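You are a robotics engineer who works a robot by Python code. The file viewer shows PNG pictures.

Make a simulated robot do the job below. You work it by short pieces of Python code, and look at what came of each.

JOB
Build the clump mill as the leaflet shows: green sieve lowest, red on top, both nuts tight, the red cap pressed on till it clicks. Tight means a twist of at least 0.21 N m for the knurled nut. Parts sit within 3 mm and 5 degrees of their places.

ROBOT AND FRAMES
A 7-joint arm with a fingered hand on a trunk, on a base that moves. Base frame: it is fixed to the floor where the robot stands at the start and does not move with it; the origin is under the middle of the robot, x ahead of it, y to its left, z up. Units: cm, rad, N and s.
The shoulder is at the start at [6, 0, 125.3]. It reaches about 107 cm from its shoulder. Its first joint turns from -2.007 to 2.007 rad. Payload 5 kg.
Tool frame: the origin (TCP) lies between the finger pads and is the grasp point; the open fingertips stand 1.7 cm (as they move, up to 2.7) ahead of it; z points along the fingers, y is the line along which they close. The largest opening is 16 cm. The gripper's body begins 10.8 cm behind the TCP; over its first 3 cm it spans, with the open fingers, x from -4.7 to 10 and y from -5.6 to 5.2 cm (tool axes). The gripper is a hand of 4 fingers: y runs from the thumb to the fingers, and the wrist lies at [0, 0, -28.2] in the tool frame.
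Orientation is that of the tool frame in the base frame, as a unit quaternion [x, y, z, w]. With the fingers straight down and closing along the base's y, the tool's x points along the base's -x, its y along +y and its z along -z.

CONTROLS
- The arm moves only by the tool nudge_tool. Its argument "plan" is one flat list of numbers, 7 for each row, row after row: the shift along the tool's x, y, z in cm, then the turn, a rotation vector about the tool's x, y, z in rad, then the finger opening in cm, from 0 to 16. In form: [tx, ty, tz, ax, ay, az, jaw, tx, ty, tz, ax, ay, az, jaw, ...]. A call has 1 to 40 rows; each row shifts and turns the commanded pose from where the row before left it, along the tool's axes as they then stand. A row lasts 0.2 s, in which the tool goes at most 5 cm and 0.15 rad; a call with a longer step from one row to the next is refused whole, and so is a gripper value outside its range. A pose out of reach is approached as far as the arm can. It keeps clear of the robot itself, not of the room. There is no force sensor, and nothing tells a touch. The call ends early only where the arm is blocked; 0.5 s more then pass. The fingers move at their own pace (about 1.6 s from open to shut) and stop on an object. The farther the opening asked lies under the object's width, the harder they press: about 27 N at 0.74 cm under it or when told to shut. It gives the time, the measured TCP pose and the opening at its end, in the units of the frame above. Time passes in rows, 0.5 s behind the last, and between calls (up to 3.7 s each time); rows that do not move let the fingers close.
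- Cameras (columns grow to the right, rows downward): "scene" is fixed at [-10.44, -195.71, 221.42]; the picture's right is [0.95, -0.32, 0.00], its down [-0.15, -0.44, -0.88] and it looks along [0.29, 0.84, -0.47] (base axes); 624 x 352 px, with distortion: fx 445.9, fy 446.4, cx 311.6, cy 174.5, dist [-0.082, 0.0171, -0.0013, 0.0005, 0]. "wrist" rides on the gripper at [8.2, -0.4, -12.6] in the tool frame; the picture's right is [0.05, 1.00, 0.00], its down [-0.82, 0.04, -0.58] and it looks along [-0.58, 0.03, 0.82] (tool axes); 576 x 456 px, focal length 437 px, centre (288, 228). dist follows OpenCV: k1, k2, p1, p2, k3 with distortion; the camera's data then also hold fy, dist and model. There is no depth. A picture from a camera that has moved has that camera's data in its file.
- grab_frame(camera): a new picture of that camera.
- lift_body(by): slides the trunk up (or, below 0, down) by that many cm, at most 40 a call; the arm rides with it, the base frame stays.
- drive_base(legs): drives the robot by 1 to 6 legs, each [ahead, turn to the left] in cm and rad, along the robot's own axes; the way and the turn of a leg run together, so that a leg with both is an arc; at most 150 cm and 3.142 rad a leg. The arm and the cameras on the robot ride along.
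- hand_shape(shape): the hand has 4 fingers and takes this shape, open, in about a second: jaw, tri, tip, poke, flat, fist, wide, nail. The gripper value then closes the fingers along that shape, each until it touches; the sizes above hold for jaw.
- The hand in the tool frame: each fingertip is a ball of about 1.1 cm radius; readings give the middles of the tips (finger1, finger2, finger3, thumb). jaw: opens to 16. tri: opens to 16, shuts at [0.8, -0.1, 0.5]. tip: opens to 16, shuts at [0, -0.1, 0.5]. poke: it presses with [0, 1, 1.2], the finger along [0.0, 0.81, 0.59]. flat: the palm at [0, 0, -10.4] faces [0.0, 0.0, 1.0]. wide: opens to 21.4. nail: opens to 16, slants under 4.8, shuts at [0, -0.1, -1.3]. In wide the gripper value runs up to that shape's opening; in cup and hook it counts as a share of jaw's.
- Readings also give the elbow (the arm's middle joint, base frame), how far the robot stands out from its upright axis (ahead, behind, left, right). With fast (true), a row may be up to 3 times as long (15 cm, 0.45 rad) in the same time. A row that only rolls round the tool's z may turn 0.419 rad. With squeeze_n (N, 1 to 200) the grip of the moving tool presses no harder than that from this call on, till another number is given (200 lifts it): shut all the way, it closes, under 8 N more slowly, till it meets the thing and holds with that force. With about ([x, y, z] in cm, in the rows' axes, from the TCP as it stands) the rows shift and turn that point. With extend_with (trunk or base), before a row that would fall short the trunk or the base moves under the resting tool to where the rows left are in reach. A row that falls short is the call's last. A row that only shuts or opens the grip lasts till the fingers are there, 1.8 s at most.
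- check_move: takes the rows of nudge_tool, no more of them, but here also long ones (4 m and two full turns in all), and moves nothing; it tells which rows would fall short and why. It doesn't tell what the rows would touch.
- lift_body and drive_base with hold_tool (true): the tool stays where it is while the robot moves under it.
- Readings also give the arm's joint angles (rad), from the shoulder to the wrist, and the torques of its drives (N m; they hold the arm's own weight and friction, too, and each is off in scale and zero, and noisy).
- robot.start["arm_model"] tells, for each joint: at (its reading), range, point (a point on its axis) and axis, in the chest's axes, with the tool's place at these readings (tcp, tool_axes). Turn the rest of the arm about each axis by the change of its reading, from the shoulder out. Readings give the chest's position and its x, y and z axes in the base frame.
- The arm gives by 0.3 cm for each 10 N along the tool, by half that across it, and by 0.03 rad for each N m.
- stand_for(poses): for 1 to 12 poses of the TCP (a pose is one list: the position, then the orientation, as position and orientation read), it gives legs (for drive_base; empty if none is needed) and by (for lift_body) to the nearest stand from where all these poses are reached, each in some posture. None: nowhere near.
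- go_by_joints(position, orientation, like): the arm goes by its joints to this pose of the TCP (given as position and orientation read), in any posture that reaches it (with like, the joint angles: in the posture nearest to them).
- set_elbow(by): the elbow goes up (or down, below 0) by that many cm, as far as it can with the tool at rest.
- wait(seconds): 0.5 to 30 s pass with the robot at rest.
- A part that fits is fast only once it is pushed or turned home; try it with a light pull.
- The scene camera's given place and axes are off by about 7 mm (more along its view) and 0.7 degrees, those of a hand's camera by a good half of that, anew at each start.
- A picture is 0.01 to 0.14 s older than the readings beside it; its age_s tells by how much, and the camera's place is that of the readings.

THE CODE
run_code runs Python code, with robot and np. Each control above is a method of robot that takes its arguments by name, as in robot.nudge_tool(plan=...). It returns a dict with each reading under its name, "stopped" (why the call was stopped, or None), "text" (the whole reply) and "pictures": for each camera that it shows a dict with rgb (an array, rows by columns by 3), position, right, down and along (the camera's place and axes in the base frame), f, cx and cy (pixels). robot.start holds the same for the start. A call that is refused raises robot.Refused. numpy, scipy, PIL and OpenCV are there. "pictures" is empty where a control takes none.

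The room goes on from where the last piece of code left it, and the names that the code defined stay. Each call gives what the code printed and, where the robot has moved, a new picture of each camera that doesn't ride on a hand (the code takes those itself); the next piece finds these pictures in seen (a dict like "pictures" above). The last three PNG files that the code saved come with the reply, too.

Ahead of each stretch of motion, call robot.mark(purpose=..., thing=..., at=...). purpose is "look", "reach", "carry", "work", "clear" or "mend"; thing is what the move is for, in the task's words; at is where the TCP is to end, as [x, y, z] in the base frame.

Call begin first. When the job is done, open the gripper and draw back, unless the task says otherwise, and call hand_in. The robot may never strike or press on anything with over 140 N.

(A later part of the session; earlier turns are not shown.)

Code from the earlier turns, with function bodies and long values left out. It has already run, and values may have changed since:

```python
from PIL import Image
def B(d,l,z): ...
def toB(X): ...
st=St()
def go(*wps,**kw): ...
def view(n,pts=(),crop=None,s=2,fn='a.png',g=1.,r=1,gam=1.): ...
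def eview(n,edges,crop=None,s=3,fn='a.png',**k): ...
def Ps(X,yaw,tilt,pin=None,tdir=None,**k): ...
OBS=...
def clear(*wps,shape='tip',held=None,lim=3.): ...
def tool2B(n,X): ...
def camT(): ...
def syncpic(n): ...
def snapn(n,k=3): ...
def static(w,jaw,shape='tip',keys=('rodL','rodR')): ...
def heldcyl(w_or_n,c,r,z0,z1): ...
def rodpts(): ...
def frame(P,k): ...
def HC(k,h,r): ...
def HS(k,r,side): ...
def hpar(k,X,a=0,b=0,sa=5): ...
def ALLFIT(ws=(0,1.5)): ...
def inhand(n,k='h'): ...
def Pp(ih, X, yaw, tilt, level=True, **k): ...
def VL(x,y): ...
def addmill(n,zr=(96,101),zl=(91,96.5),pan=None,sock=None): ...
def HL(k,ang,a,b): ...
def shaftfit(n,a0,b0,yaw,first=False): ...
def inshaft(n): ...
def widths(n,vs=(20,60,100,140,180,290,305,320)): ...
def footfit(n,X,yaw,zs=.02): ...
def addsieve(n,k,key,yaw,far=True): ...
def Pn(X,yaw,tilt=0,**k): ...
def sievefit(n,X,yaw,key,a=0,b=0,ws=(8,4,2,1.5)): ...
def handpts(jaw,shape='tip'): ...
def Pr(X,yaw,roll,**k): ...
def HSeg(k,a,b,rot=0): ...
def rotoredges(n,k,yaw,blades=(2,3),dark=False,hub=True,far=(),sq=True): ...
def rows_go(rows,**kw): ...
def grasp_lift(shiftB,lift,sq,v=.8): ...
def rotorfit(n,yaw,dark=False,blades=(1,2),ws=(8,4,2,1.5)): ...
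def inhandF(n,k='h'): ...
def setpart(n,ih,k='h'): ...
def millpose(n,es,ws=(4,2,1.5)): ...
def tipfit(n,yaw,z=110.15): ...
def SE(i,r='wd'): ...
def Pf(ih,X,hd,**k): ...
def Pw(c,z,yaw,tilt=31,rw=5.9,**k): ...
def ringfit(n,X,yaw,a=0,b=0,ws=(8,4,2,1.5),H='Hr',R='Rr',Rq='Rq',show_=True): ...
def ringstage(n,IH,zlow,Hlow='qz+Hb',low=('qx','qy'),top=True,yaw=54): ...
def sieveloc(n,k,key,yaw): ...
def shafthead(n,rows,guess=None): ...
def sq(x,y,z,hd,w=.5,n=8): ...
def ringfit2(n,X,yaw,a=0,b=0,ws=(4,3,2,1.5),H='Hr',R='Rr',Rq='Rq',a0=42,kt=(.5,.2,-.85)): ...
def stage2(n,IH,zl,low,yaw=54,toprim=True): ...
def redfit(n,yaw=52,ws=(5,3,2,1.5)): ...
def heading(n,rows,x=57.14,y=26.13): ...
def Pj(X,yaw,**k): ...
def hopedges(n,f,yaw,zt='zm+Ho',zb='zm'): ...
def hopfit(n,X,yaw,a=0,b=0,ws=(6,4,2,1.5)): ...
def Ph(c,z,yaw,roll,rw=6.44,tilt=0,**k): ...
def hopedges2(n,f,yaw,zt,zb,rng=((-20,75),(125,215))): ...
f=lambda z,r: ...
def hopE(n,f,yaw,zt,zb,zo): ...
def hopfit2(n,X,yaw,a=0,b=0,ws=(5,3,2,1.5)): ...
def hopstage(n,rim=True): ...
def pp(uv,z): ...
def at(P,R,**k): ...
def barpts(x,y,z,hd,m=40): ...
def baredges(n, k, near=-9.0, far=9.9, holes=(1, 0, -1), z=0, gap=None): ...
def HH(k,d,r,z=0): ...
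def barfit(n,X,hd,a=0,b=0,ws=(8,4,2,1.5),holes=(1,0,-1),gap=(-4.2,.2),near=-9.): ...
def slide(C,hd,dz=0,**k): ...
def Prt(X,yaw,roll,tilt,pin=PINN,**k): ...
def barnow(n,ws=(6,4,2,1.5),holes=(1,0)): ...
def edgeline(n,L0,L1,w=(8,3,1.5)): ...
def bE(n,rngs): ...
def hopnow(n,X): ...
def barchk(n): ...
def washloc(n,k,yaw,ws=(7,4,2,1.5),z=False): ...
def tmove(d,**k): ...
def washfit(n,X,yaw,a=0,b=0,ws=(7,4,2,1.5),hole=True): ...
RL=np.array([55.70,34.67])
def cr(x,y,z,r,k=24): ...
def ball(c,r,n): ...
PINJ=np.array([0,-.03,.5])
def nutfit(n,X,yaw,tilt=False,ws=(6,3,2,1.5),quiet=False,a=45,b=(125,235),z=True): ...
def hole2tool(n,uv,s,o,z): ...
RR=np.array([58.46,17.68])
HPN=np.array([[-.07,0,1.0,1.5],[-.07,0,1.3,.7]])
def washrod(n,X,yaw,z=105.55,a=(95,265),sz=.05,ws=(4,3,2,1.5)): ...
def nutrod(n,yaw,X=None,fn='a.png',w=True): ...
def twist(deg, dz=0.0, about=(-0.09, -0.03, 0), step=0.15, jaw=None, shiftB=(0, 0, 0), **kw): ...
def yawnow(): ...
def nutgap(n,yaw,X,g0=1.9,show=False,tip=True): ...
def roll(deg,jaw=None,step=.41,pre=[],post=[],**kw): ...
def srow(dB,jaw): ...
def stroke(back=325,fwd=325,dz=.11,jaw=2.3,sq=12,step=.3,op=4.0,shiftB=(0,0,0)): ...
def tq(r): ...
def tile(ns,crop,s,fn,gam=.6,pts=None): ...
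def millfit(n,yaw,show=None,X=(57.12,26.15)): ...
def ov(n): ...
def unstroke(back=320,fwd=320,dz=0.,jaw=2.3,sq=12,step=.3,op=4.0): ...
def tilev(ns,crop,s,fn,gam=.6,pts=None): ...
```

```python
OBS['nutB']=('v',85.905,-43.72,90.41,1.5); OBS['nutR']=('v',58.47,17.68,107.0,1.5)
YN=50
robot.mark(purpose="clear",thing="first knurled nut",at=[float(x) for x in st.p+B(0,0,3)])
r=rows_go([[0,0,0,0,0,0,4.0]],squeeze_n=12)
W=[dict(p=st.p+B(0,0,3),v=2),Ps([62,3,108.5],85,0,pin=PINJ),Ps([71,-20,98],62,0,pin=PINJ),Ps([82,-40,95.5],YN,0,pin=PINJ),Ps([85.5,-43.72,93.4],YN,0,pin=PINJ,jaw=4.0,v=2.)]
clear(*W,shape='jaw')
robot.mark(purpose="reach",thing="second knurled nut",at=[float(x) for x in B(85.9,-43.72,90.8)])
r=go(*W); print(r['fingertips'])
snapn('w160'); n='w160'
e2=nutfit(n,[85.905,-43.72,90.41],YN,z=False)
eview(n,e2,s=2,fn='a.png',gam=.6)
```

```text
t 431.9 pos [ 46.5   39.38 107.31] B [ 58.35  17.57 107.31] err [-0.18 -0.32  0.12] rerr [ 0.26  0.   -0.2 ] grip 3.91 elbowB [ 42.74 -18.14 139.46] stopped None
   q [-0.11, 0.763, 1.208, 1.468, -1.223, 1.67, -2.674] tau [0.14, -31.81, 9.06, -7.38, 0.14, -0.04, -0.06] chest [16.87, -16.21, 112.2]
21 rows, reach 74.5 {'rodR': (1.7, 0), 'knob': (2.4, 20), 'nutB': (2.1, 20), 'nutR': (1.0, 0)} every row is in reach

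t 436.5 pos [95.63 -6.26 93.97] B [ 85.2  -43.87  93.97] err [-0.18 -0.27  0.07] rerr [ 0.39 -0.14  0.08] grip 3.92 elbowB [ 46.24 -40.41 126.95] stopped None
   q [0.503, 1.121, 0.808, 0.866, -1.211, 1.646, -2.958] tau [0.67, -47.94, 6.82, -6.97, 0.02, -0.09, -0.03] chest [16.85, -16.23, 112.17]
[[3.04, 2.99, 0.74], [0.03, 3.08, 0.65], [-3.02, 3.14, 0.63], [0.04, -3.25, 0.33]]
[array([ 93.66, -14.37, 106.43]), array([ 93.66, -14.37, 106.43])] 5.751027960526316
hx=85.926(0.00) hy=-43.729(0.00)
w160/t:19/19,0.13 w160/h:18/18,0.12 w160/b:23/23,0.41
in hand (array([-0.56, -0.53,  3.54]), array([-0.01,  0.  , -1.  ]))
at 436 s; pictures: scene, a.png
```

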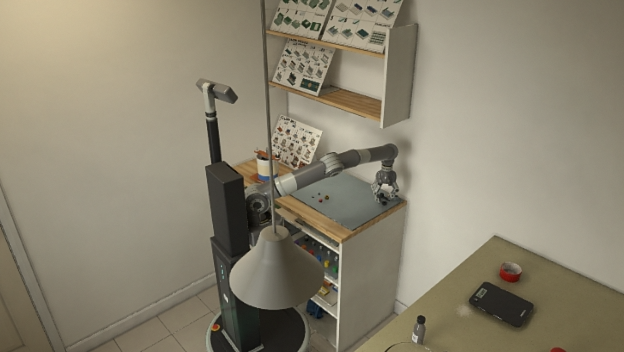

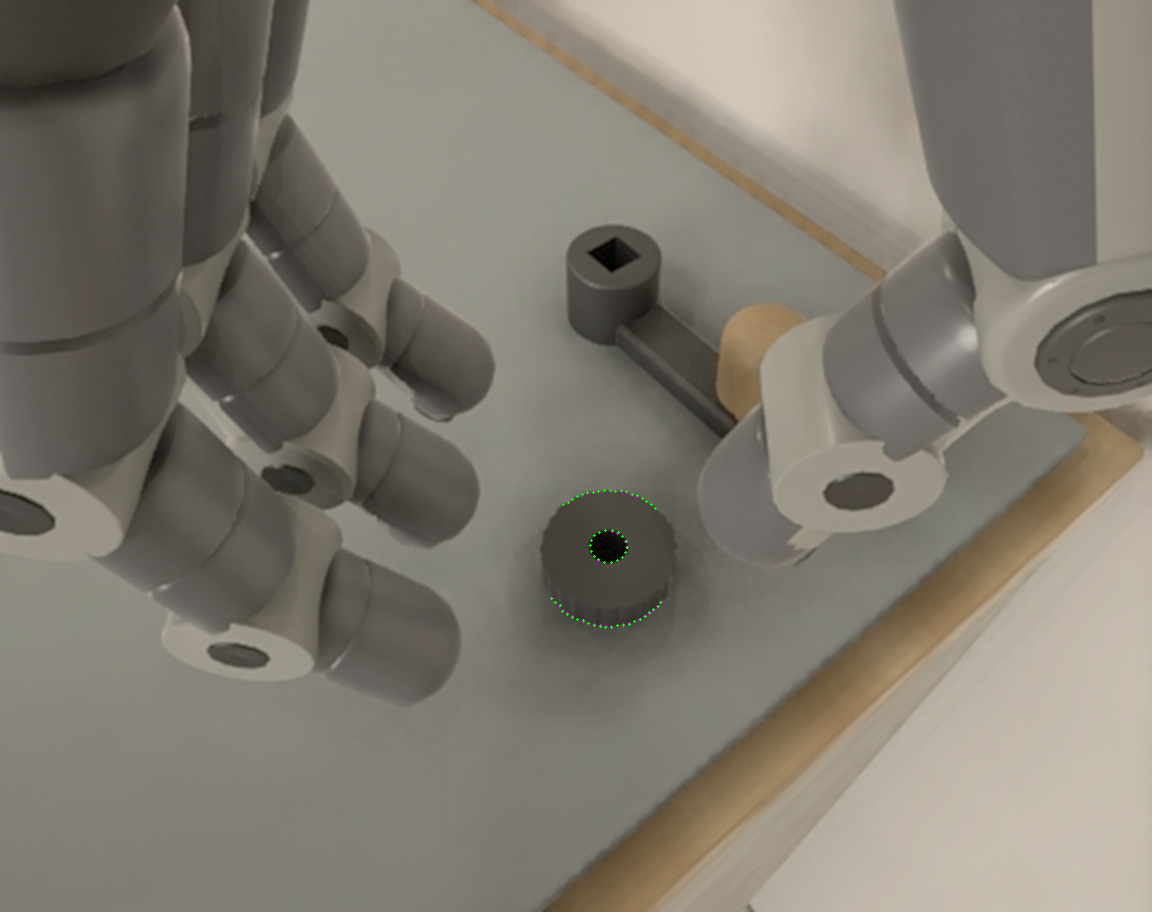

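```python
YN=42
W=[Ps([86.03,-43.66,92.2],YN,0,pin=PINJ,v=1.),Ps([86.03,-43.66,90.42],YN,0,pin=PINJ,v=.6,jaw=4.0)]
clear(*W,shape='jaw')
r=go(*W); print(r['fingertips'])
snapn('w161'); n='w161'
e2=nutfit(n,[85.92,-43.73,90.41],YN)
eview(n,e2,crop=(170,150,410,350),s=4,fn='a.png',gam=.6)
```

```text
5 rows, reach 74.8 {'knob': (2.2, 0), 'nutB': (0.5, 4), 'mat': (0.7, 4)} every row is in reach

t 437.8 pos [96.16 -5.87 90.89] B [ 85.84 -43.73  90.89] err [-0.12 -0.15 -0.03] rerr [ 0.47 -0.1   0.1 ] grip 3.92 elbowB [ 46.86 -40.66 124.79] stopped None
   q [0.494, 1.168, 0.813, 0.85, -1.229, 1.613, -2.8] tau [0.65, -48.51, 7.34, -6.69, 0.16, -0.09, -0.03] chest [16.99, -16.19, 112.19]
[[3.04, 2.99, 0.74], [0.03, 3.08, 0.65], [-3.02, 3.14, 0.63], [0.04, -3.25, 0.33]]
[array([ 93.24, -13.64, 103.45]), array([ 93.24, -13.64, 103.45])] 1.7215102643762183
hx=85.952(0.01) hy=-43.775(0.01) hz=90.398(0.02)
w161/t:18/19,0.35 w161/h:18/18,0.17 w161/b:19/23,0.34
in hand (array([-0.06, -0.11,  0.51]), array([-0.01,  0.  , -1.  ]))
at 438 s; pictures: scene, a.png
```

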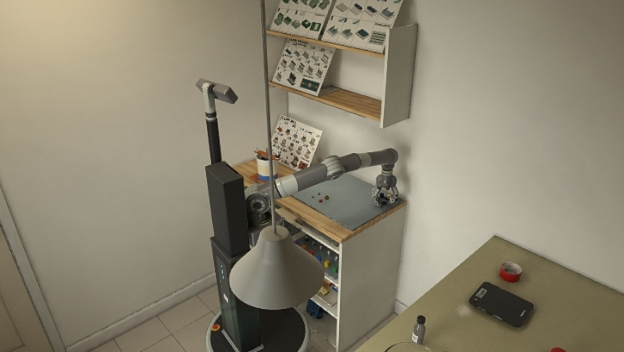

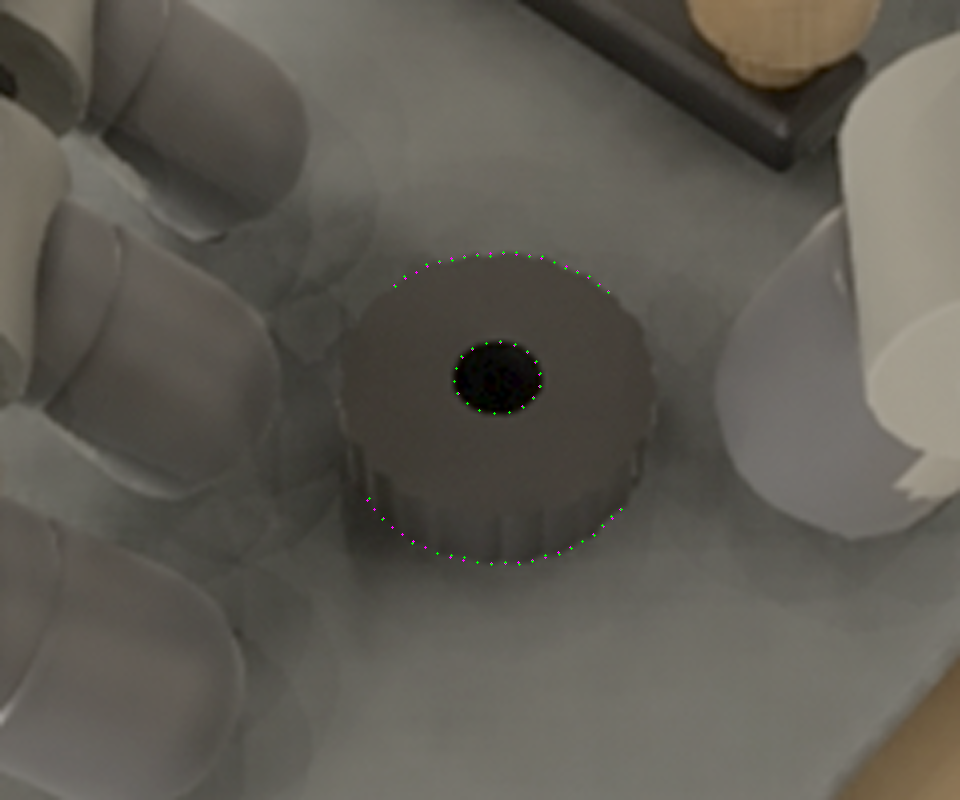

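```python
r=rows_go([[-.04,-.03,.1,0,0,0,4.0],[0,0,0,0,0,0,2.3],[0,0,0,0,0,0,2.3],[0,0,0,0,0,0,2.3]],squeeze_n=12); print(r['fingertips'])
robot.mark(purpose="carry",thing="second knurled nut to the left rod",at=[float(x) for x in B(55.7,34.67,108)])
r=rows_go([[0,0,-.6,0,0,0,2.3],[0,0,-.9,0,0,0,2.3],[0,0,-1.3,0,0,0,2.3]]); print(r['fingertips'])
snapn('w162'); n='w162'
e2=nutfit(n,tool2B(n,[-.05,0,.45]),YN,tilt=True,ws=(6,4,3,2,1.5),a=55,b=(140,240))
eview(n,e2,crop=(170,150,410,350),s=4,fn='a.png',gam=.6)
```

```text
t 439.6 pos [96.27 -5.95 90.81] B [ 85.91 -43.84  90.81] err [-0.05 -0.25 -0.01] rerr [ 0.38 -0.17  0.1 ] grip 2.39 elbowB [ 47.06 -41.06 124.74] stopped None
   q [0.494, 1.169, 0.813, 0.85, -1.227, 1.609, -2.798] tau [0.06, -47.65, 7.19, -7.38, 0.09, -0.09, 0.0] chest [16.96, -16.21, 112.19]
[[2.98, 1.91, 0.43], [0.04, 2.53, 0.7], [-2.98, 1.81, 0.52], [-0.02, -2.39, 0.42]]
t 440.7 pos [96.15 -5.9  93.56] B [ 85.82 -43.75  93.56] err [-0.17 -0.2  -0.06] rerr [ 0.38 -0.17  0.1 ] grip 2.34 elbowB [ 46.9  -40.01 126.01] stopped None
   q [0.482, 1.138, 0.803, 0.824, -1.22, 1.663, -2.838] tau [-0.48, -47.64, 6.42, -7.4, 0.04, 0.04, -0.06] chest [16.97, -16.21, 112.19]
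[[2.98, 1.91, 0.43], [-0.02, 2.43, 0.71], [-2.98, 2.09, 0.62], [-0.02, -2.45, 0.46]]
[array([ 93.28, -13.65, 106.22]), array([ 93.28, -13.65, 106.22])] 2.9990507228719947
hx=85.958(0.01) hy=-43.669(0.01) hz=93.060(0.03) ha=-1.937(0.51) hb=-0.736(0.55)
w162/t:23/23,0.32 w162/h:18/18,0.28 w162/b:21/21,0.23
in hand (array([-0.14, -0.  ,  0.57]), array([-0.02,  0.03, -1.  ]))
at 441 s; pictures: scene, a.png
```

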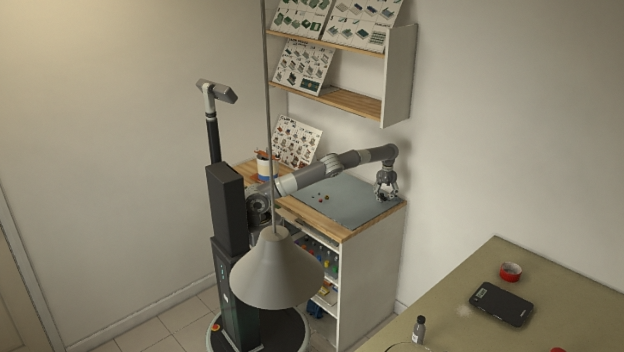

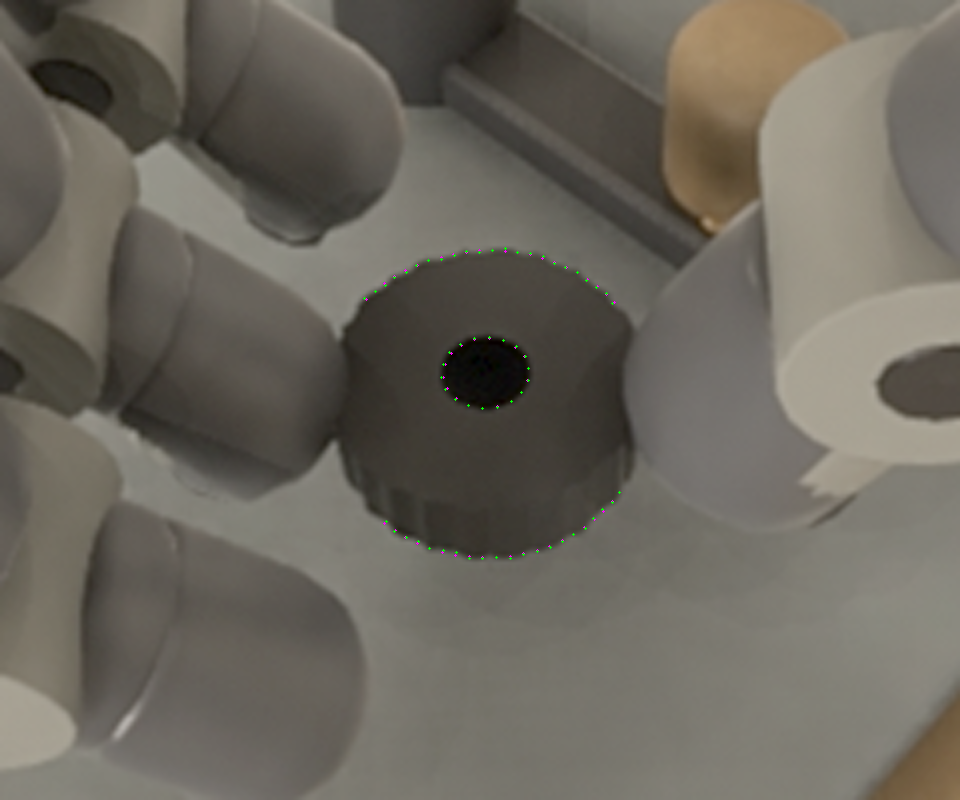

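```python
IH=(np.array([-.12,0,.52]),np.array([0,0,-1.])); del OBS['nutB']
YS=105
W=[Pp(IH,[71,-22,97.5],52,0),Pp(IH,[57,5,111.5],80,0),Pp(IH,[53.5,24,113],98,0),Pp(IH,[RL[0]-.2,RL[1]-.6,111.8],YS,0,v=3),Pp(IH,[RL[0]+.1,RL[1]+.1,109.3],YS,0,v=.9)]
clear(*W,shape='jaw',held=HPN)
print(st.r["trunk travel left (down, up)"],st.r['stands out'],st.r["joints allow a turn about the tool's z of"])
```

```text
27 rows, reach 74.9 {'rodL': (1.5, 26), 'shaft': (1.4, 20), 'held-rodL': (0.0, 26), 'held-shaft': (1.9, 20)} every row is in reach

[-73.2, 25.8] [85.8, 30.2, 34.5, 34.5] [6.109, -0.175]
at 441 s; pictures: scene
```

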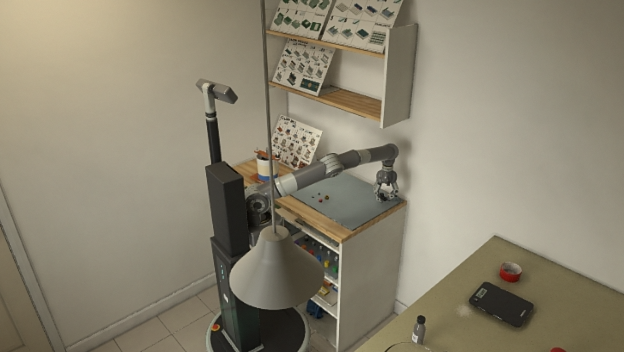

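```python
W=[Pp(IH,[71,-22,97.5],52,0),Pp(IH,[57,5,112],80,0),Pp(IH,[53.5,25,114],98,0),Pp(IH,[RL[0]-.2,RL[1]-.8,112.2],YS,0,v=3),Pp(IH,[RL[0]+.1,RL[1]+.1,109.4],YS,0,v=.9)]
clear(*W,shape='jaw',held=HPN)
r=go(*W); print(r['fingertips'])
ROD=RL.copy()
nutrod('w163',YS)
view('w163',[],s=2,fn='b.png',gam=.7)
```

```text
27 rows, reach 75.0 {'rodL': (1.5, 26), 'shaft': (2.3, 20), 'held-rodL': (0.1, 26), 'held-shaft': (2.4, 20)} every row is in reach

t 446.6 pos [ 37.24  53.76 110.14] B [ 55.59  34.45 110.14] err [-0.14 -0.28  0.22] rerr [-0.   -0.   -0.09] grip 2.39 elbowB [ 40.88  -1.88 133.3 ] stopped None
   q [-0.684, 0.942, 0.983, 0.845, -1.393, 1.984, -2.81] tau [0.59, -43.73, 7.23, -6.85, 0.24, -0.1, 0.01] chest [16.78, -16.14, 112.42]
[[2.92, 1.99, 0.62], [-0.02, 2.43, 0.71], [-2.97, 2.2, 0.53], [-0.02, -2.45, 0.46]]
[array([ 42.74,  47.62, 122.85]), array([ 42.74,  47.62, 122.85])] 3.937543148960364
in hand (array([-0.19, -0.05,  0.59]), array([-0.05, -0.  , -1.  ]))
nut top [ 55.58  34.63 109.62] bottom [ 55.6   34.57 108.27] tilt -2.5 -0.6
wx=55.640(0.01) wy=34.753(0.02) wz=105.587(0.04)
w163/b:16/16,0.07 w163/t:11/11,0.11
at 447 s; pictures: scene, a.png, b.png
```

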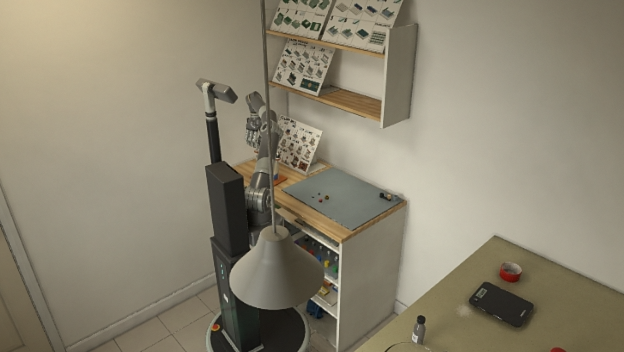

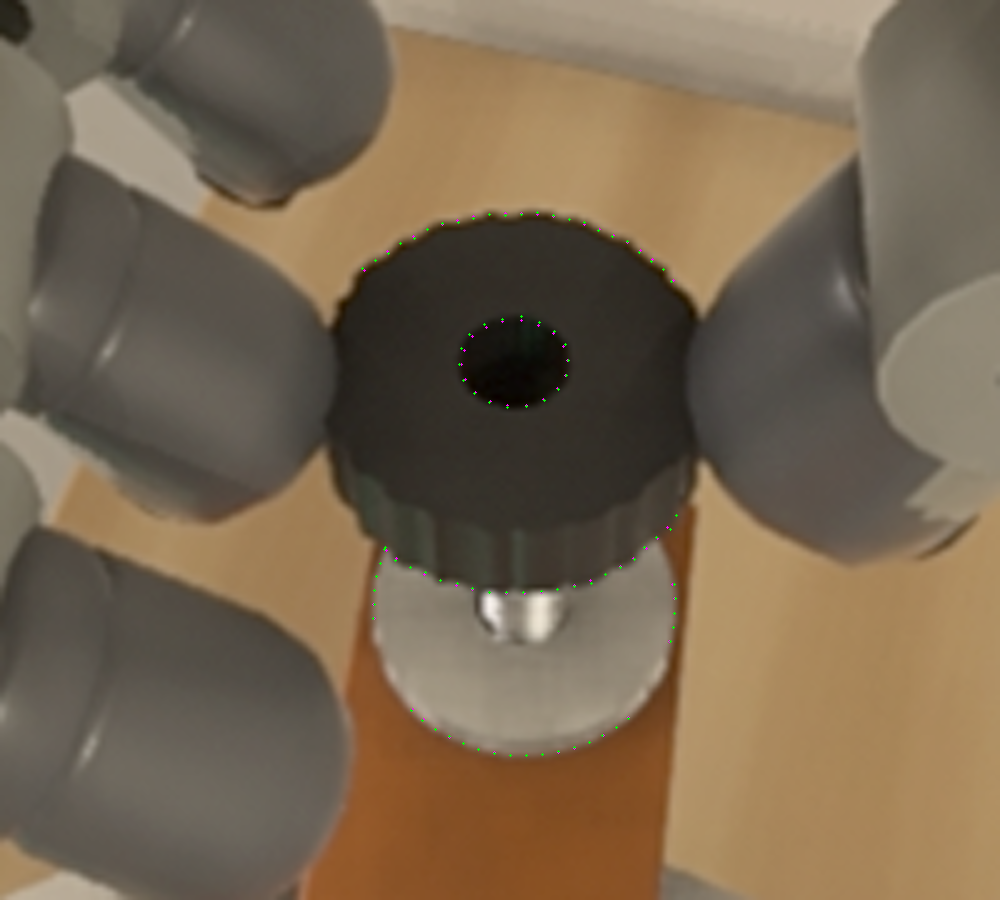

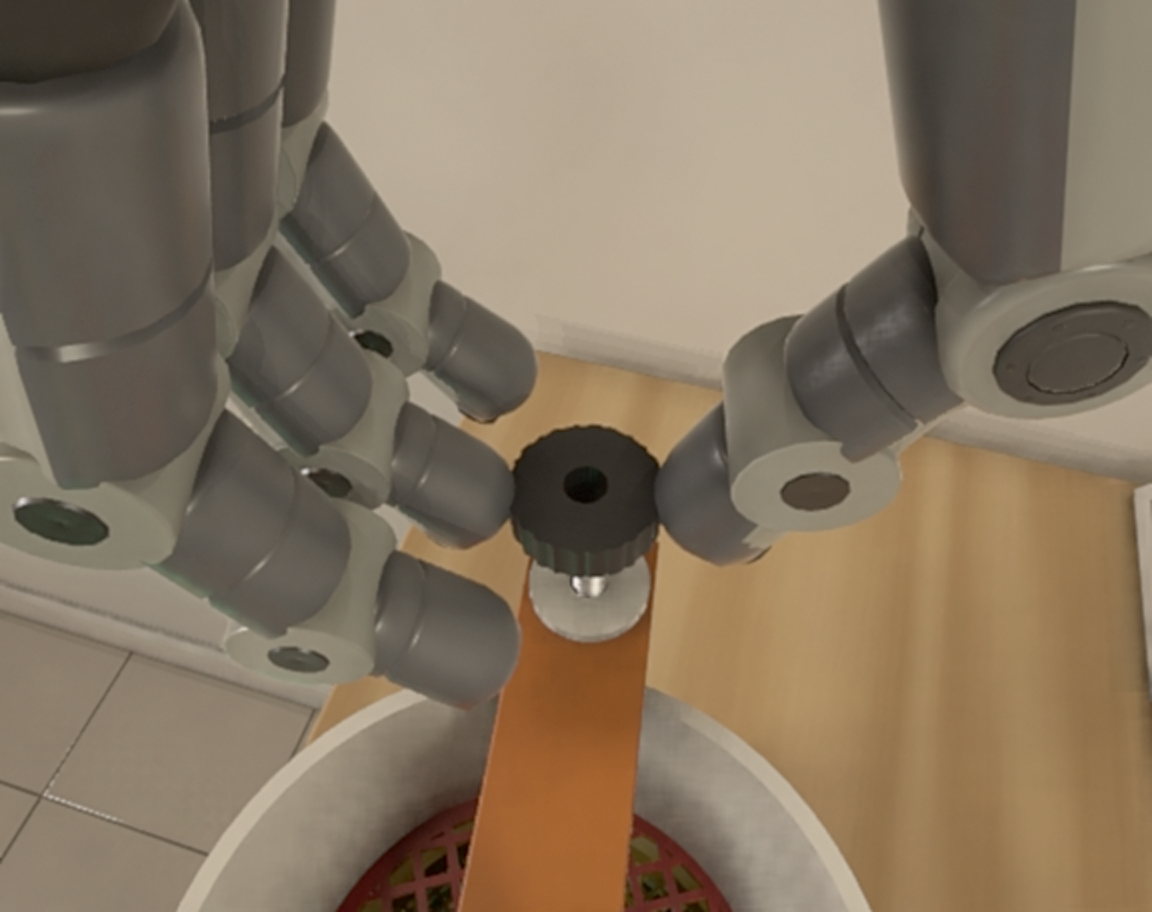

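```python
r=go(dict(p=st.p+B(.02,.1,-.8),v=.3)); print(r['fingertips'])
IH=(np.array([-.15,-.03,.55]),IH[1]); ROD=np.array([55.64,34.73])
nutrod('w164',YS)
```

```text
t 447.7 pos [ 37.33  53.88 109.32] B [ 55.72  34.53 109.32] err [-0.03 -0.26  0.2 ] rerr [-0.   -0.   -0.09] grip 2.22 elbowB [ 40.85  -1.84 132.95] stopped None
   q [-0.681, 0.949, 0.984, 0.859, -1.388, 1.963, -2.794] tau [0.22, -43.72, 7.19, -6.85, 0.11, -0.14, -0.03] chest [16.78, -16.13, 112.42]
[[2.92, 1.99, 0.62], [-0.02, 2.43, 0.71], [-3.0, 2.1, 0.56], [-0.02, -2.56, 0.52]]
[array([ 42.81,  47.76, 121.91]), array([ 42.81,  47.76, 121.91])] 5.495399559372969
in hand (array([-0.19, -0.04,  0.62]), array([-0.05, -0.01, -1.  ]))
nut top [ 55.71  34.72 108.71] bottom [ 55.72  34.65 107.37] tilt -2.8 -0.4
wx=55.723(0.01) wy=34.705(0.02) wz=105.550(0.04)
w164/b:16/16,0.07 w164/t:9/11,0.09
at 448 s; pictures: scene, a.png
```

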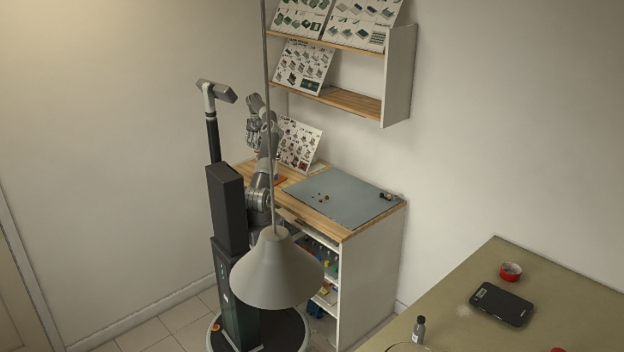

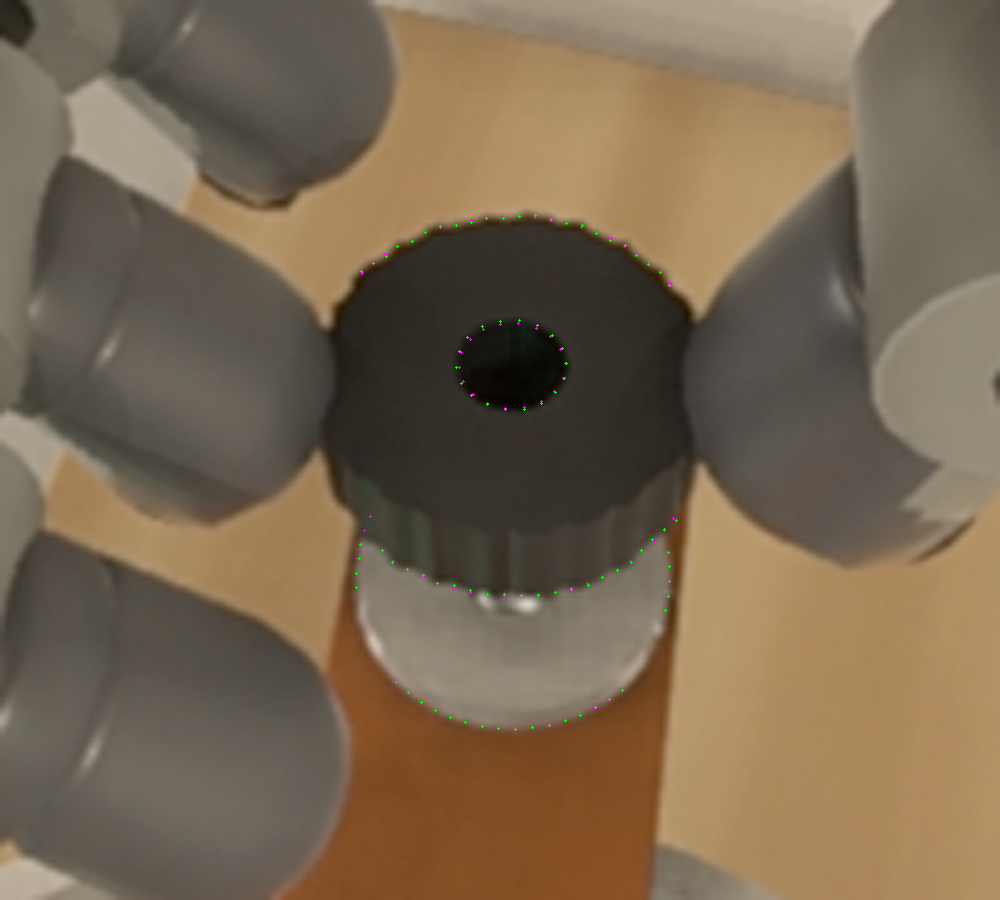

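```python
r=go(dict(p=st.p+B(-.02,0,-.7),v=.2)); print(r['fingertips'])
IH=(np.array([-.18,-.03,.6]),IH[1]); ROD=np.array([55.7,34.7])
nutrod('w165',YS)
```

```text
t 449.0 pos [ 37.27  54.02 108.67] B [ 55.72  34.68 108.67] err [-0.07 -0.11  0.25] rerr [ 0.15  0.05 -0.09] grip 2.18 elbowB [ 40.97  -2.06 132.93] stopped None
   q [-0.674, 0.955, 0.988, 0.874, -1.382, 1.943, -2.777] tau [0.38, -43.55, 7.89, -6.66, 0.27, -0.02, 0.02] chest [16.79, -16.13, 112.42]
[[2.92, 1.99, 0.62], [-0.02, 2.43, 0.71], [-3.0, 2.1, 0.56], [-0.02, -2.56, 0.52]]
[array([ 42.75,  47.7 , 121.12]), array([ 42.75,  47.7 , 121.12])] 2.055424839587394
in hand (array([-0.15, -0.01,  0.57]), array([-0.11,  0.01, -0.99]))
nut top [ 55.65  34.74 108.05] bottom [ 55.7  34.6 106.7] tilt -5.8 -2.0
wx=55.665(0.01) wy=34.695(0.02) wz=105.602(0.04)
w165/b:16/16,0.05 w165/t:7/11,0.20
at 449 s; pictures: scene, a.png
```

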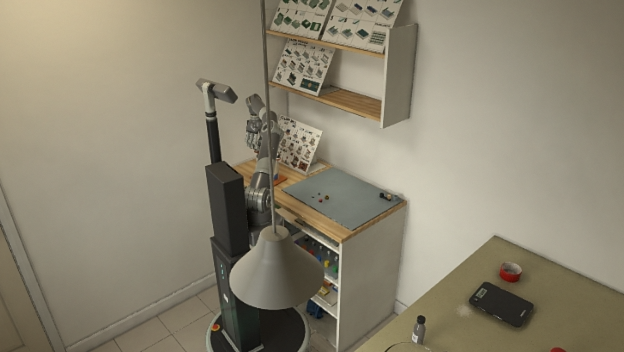

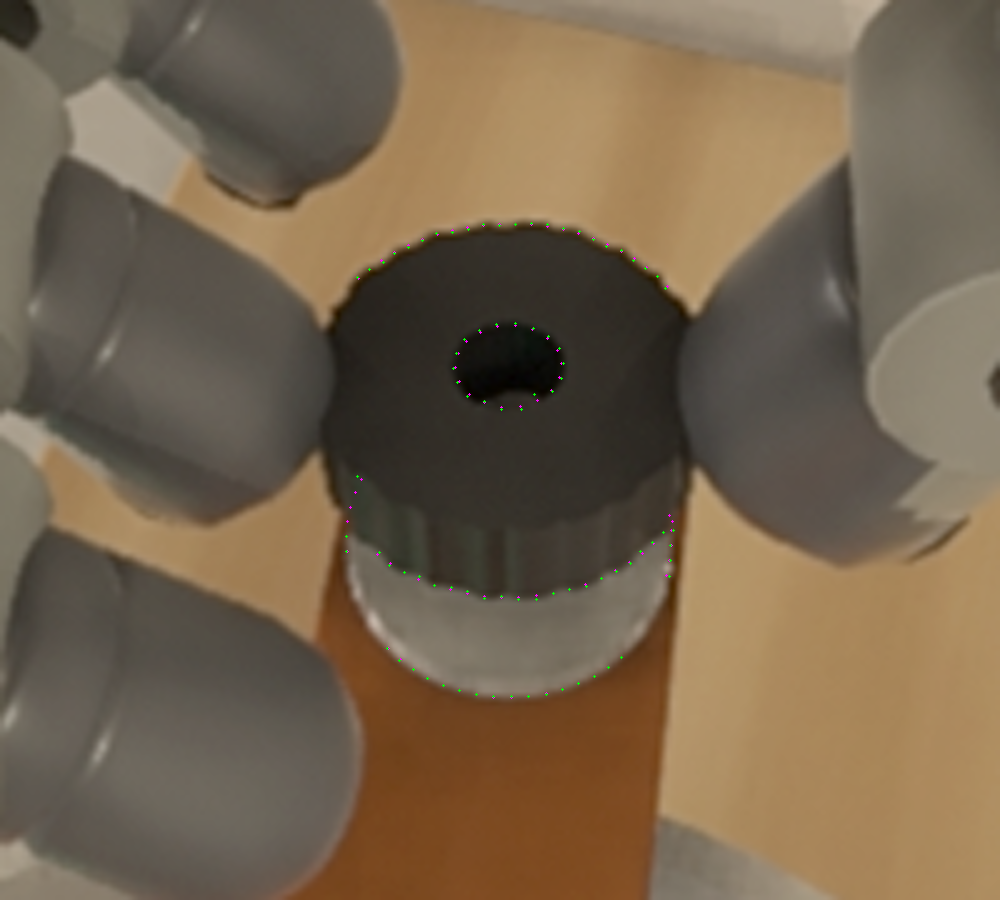

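```python
r=go(dict(p=st.p+B(0,-.12,-.25),v=.15),dict(p=st.p+B(0,-.12,-.85),v=.2)); print(r['fingertips'])
snapn('w166'); e2=nutgap('w166',YS,[55.68,34.68,107.5],1.94,show=True)
```

```text
t 450.3 pos [ 37.39  53.88 107.91] B [ 55.77  34.5  107.91] err [-0.   -0.14  0.34] rerr [ 0.21 -0.1  -0.09] grip 2.33 elbowB [ 41.23  -2.3  132.78] stopped None
   q [-0.661, 0.956, 0.993, 0.899, -1.374, 1.918, -2.756] tau [-0.17, -40.95, 7.27, -5.78, 0.51, 0.31, -0.01] chest [16.79, -16.15, 112.43]
[[2.92, 1.99, 0.62], [-0.01, 2.25, 0.76], [-3.0, 2.1, 0.56], [0.0, -2.54, 0.34]]
[array([ 42.79,  47.64, 120.42]), array([ 42.79,  47.64, 120.42])] 8.912101760477583
w166 axis 55.74 34.67 top 107.43 top over washer 1.795 in tool [-0.18 -0.06  0.45]
at 450 s; pictures: scene, a.png
```

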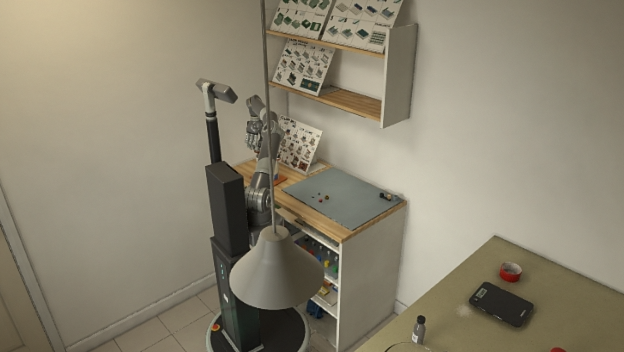

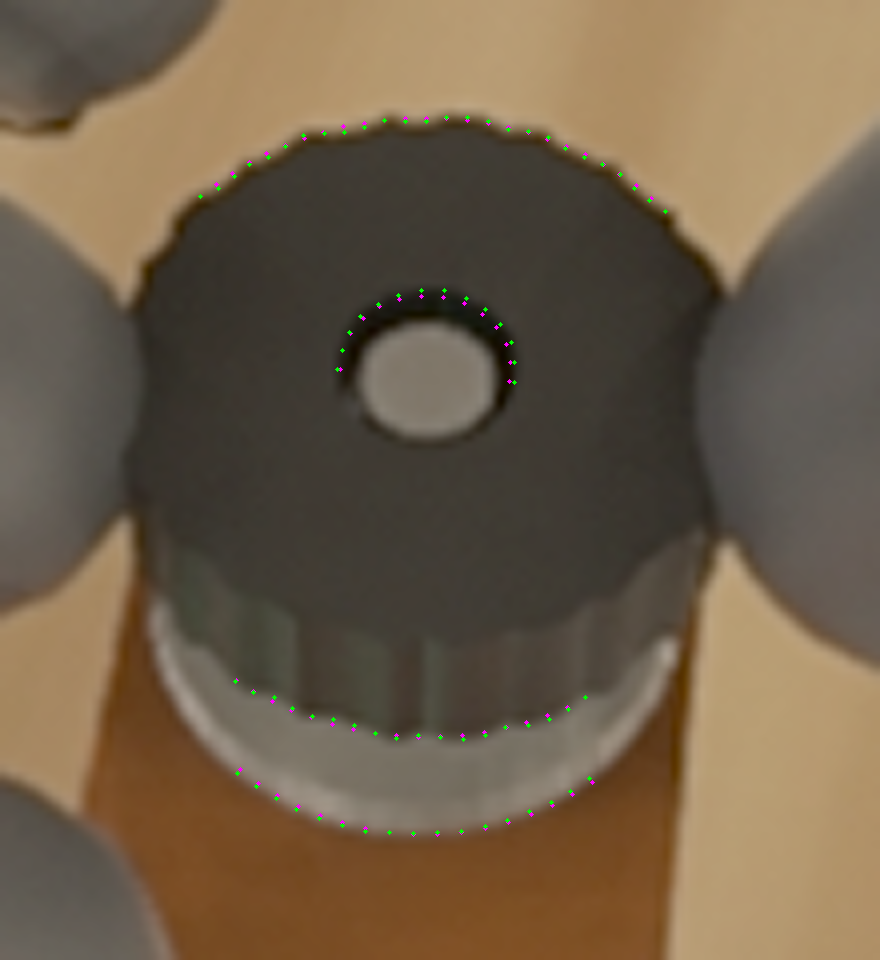

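```python
robot.mark(purpose="work",thing="screw the second knurled nut down",at=[float(x) for x in st.p])
r=twist(315,dz=.1,about=(-.14,-.04,0))
snapn('w167'); e2=nutgap('w167',150,[55.7,34.67,107.33],1.7,show=True); print(toB(st.p))
```

```text
t 458.2 pos [ 37.51  53.92 107.77] B [ 55.9   34.49 107.77] err [ 0.04 -0.18  0.3 ] rerr [0.46 0.09 0.19] grip 2.4 elbowB [ 38.28  -1.42 135.31] stopped None
   q [-0.773, 0.862, 0.658, 0.897, -1.051, 1.813, 2.681] tau [0.67, -44.03, 4.75, -7.67, 0.09, 0.3, 0.02] chest [17.04, -16.13, 112.28]
[[3.0, 2.09, 0.72], [-0.01, 2.25, 0.76], [-2.97, 2.16, 0.53], [0.03, -2.57, 0.47]] yaw 150.0
[array([ 45.63,  53.4 , 120.28]), array([ 45.63,  53.4 , 120.28])] 6.668065200617284
w167 axis 55.77 34.69 top 107.29 top over washer 1.647 in tool [-0.18 -0.14  0.45]
[ 55.93  34.68 107.47]
at 458 s; pictures: scene, a.png
```

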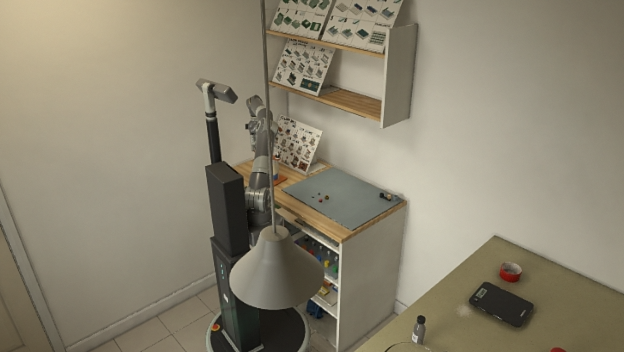

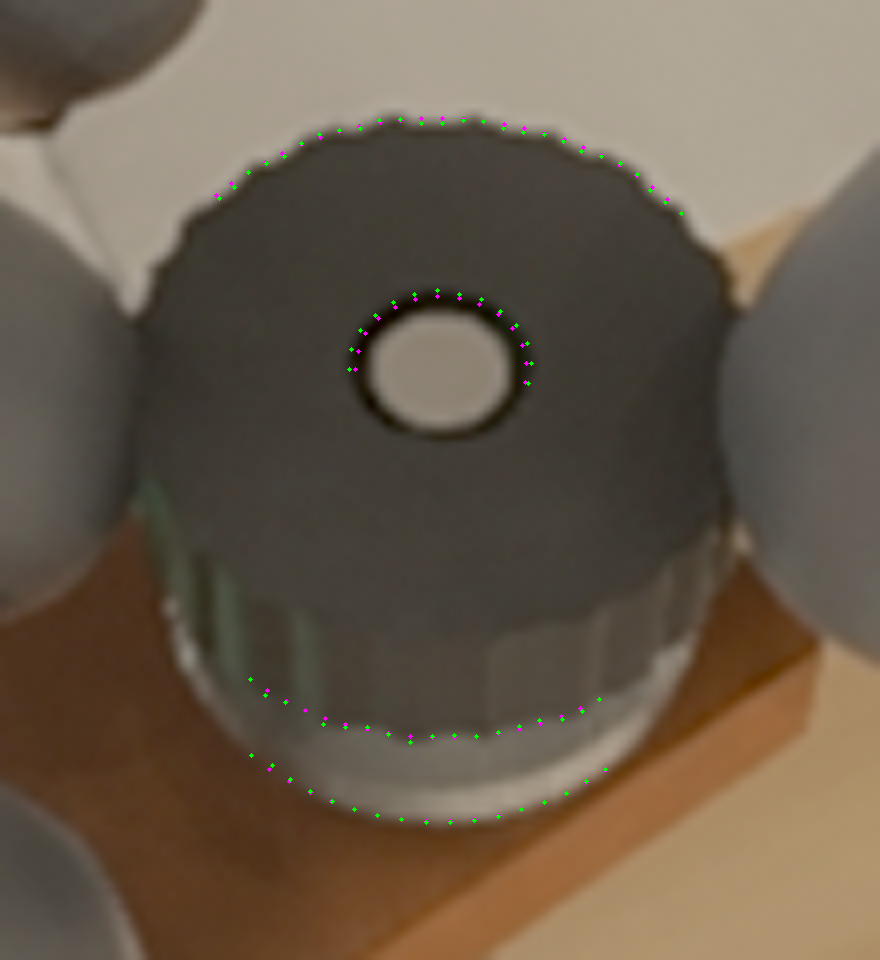

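```python
r=rows_go([[0,0,0,0,0,0,4.1],srow((-.16,.08,0),4.1)]+[[0,0,0,0,0,-np.radians(315)/14,4.1]]*14+[[0,0,.15,0,0,0,4.1]])
snapn('w168'); e2=nutgap('w168',105,[55.72,34.67,107.33],1.68,show=True)
```

```text
t 463.0 pos [ 37.14  53.94 107.57] B [ 55.57  34.66 107.57] err [-0.15 -0.17  0.25] rerr [ 0.21 -0.1   0.06] grip 4.15 elbowB [ 41.57  -2.15 132.49] stopped None
   q [-0.658, 0.97, 1.021, 0.897, -1.407, 1.929, -2.756] tau [-0.13, -43.6, 7.17, -6.43, 0.12, -0.17, 0.0] chest [17.01, -16.14, 112.24]
[array([ 42.72,  47.71, 120.1 ]), array([ 42.72,  47.71, 120.1 ])] 4.403710556773879
w168 axis 55.64 34.68 top 107.31 top over washer 1.708 in tool [-0.08 -0.07  0.24]
at 463 s; pictures: scene, a.png
```

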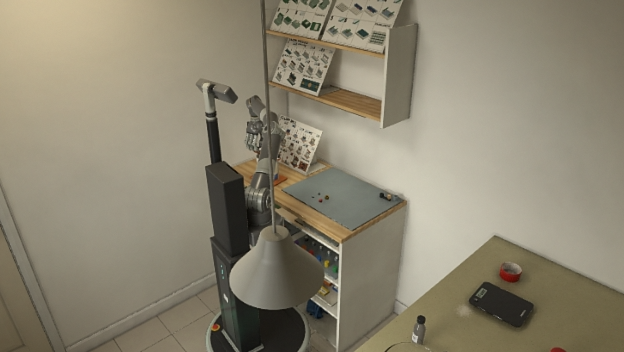

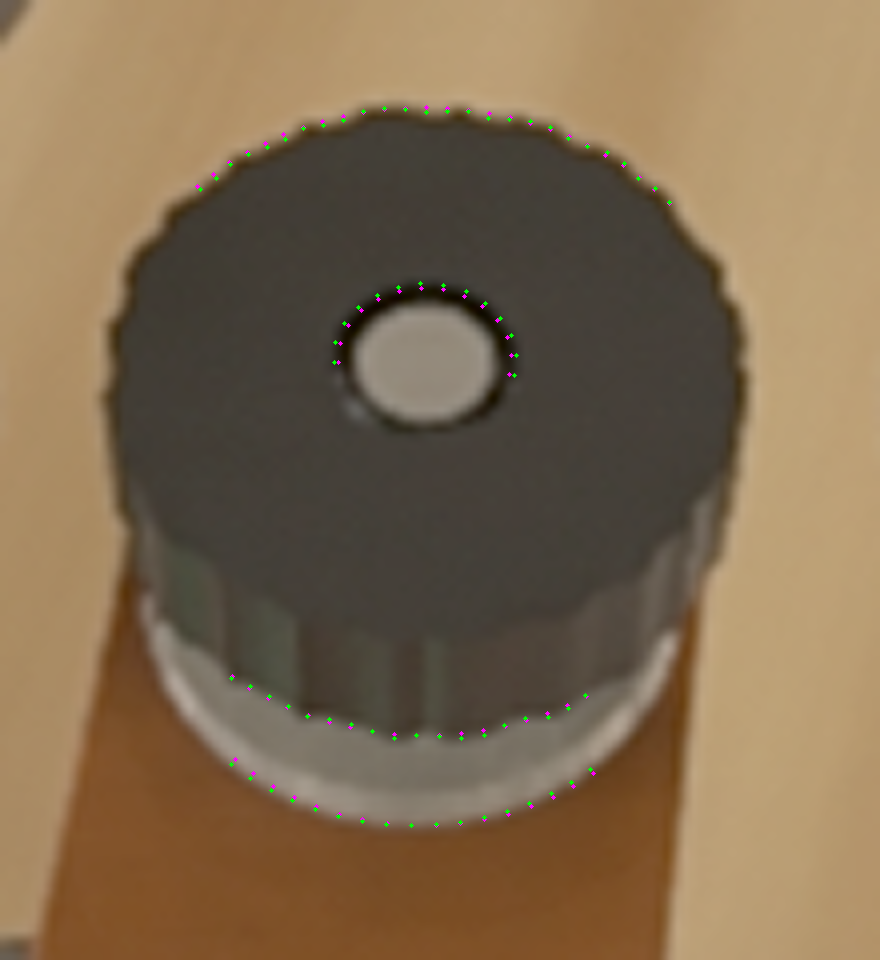

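```python
r=roll(320,jaw=2.3,step=.3,pre=[[0,0,0,0,0,0,2.3],[0,0,0,0,0,0,2.3]],squeeze_n=12)
snapn('w169'); e2=nutgap('w169',145,[55.7,34.67,107.2],1.56)
r=stroke(320,320,dz=.11)
snapn('w170'); e2=nutgap('w170',145,[55.7,34.67,107.1],1.45,show=True)
```

```text
t 468.4 pos [ 37.21  53.93 107.67] B [ 55.63  34.62 107.67] err [-0.08 -0.18  0.35] rerr [0.13 0.1  0.02] grip 2.39 elbowB [ 38.1   -0.8  134.87] stopped None
   q [-0.778, 0.864, 0.651, 0.897, -1.047, 1.812, 2.775] tau [0.49, -45.15, 4.77, -8.26, -0.08, 0.25, -0.02] chest [17.03, -16.12, 112.32]
[[2.95, 2.23, 0.58], [-0.07, 2.31, 0.69], [-2.97, 1.99, 0.63], [-0.02, -2.64, 0.43]] yaw 145.0
[array([ 45.35,  52.67, 120.3 ]), array([ 45.35,  52.67, 120.3 ])] 4.812189073667966
w169 axis 55.73 34.65 top 107.33 top over washer 1.545 in tool [ 0.05 -0.13  0.37]
t 478.6 pos [ 37.09  53.96 107.57] B [ 55.53  34.69 107.57] err [-0.2  -0.15  0.36] rerr [0.02 0.23 0.02] grip 2.4 elbowB [ 39.06  -1.29 134.68] stopped None
   q [-0.752, 0.881, 0.721, 0.895, -1.108, 1.831, 2.787] tau [1.65, -44.95, 4.46, -7.67, -0.47, 0.1, 0.01] chest [17.02, -16.12, 112.29]
[[2.99, 1.85, 0.61], [-0.05, 2.3, 0.54], [-2.95, 1.77, 0.57], [-0.02, -2.64, 0.43]] yaw 145.0
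[array([ 45.22,  52.78, 120.07]), array([ 45.22,  52.78, 120.07])] 6.303172210038986
w170 axis 55.66 34.75 top 107.18 top over washer 1.433 in tool [ 0.08 -0.15  0.36]
at 479 s; pictures: scene, a.png
```

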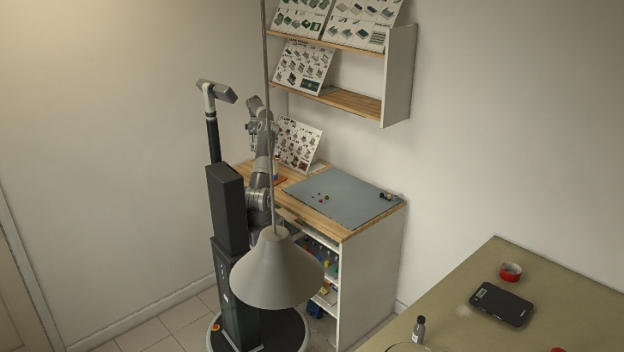

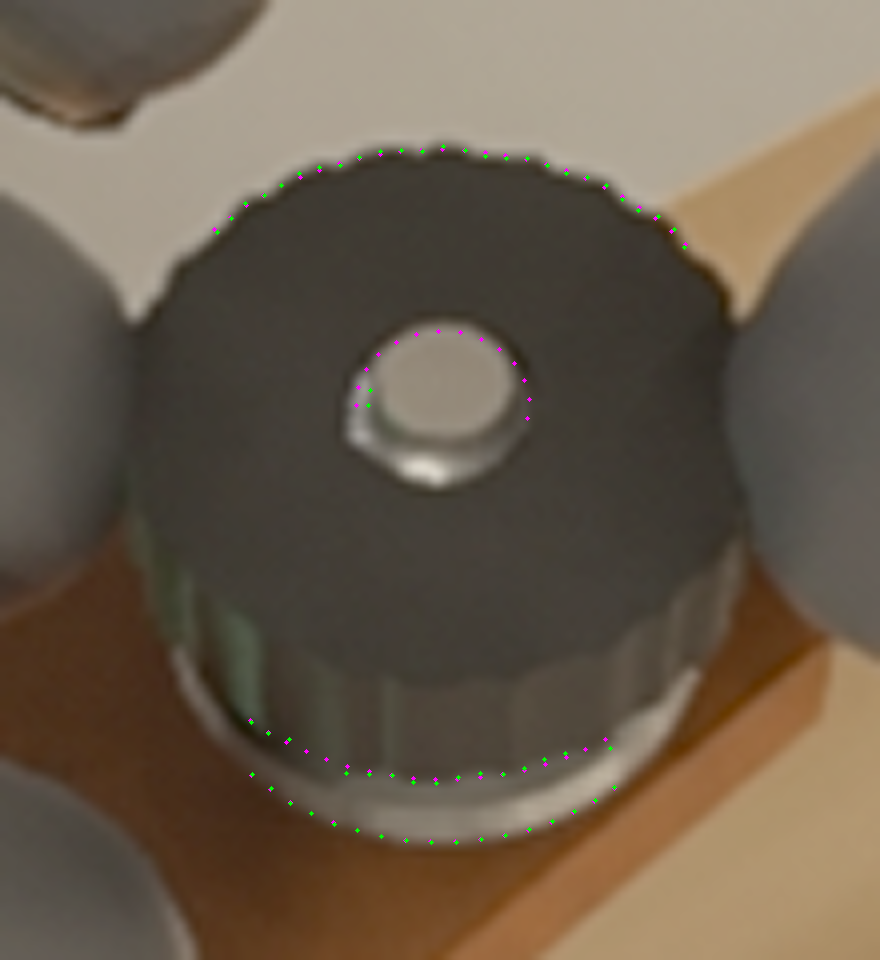

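```python
r=stroke(320,185,dz=.1)
snapn('w171'); e2=nutgap('w171',-80,[55.7,34.67,107.08],1.45,show=False)
def ov2(n): return [np.r_[cr(*RR,105.55,1.357,40),cr(*RL,105.55,1.357,40)],cr(57.12,26.15,104.2,7.07,80)]
view('w171',ov2('w171'),s=2.2,fn='b.png',gam=.7)
```

```text
t 486.8 pos [ 37.18  53.89 107.4 ] B [ 55.58  34.59 107.4 ] err [-0.11 -0.22  0.29] rerr [-0.16 -0.05  0.04] grip 2.4 elbowB [ 40.35  -1.61 133.33] stopped None
   q [-0.688, 0.939, 0.916, 0.897, -1.302, 1.89, 0.466] tau [-0.01, -44.02, 6.11, -7.74, -0.45, -0.31, -0.06] chest [17.04, -16.15, 112.28]
[[3.07, 1.98, 0.61], [0.05, 2.4, 0.62], [-2.94, 2.14, 0.58], [-0.01, -2.45, 0.37]] yaw -80.0
[array([ 32.43,  60.45, 119.96]), array([ 32.43,  60.45, 119.96])] 1.7071416605750487
w171 axis 55.64 34.75 top 107.22 top over washer 1.539 in tool [ 0.21 -0.01  0.18]
at 487 s; pictures: scene, b.png
```

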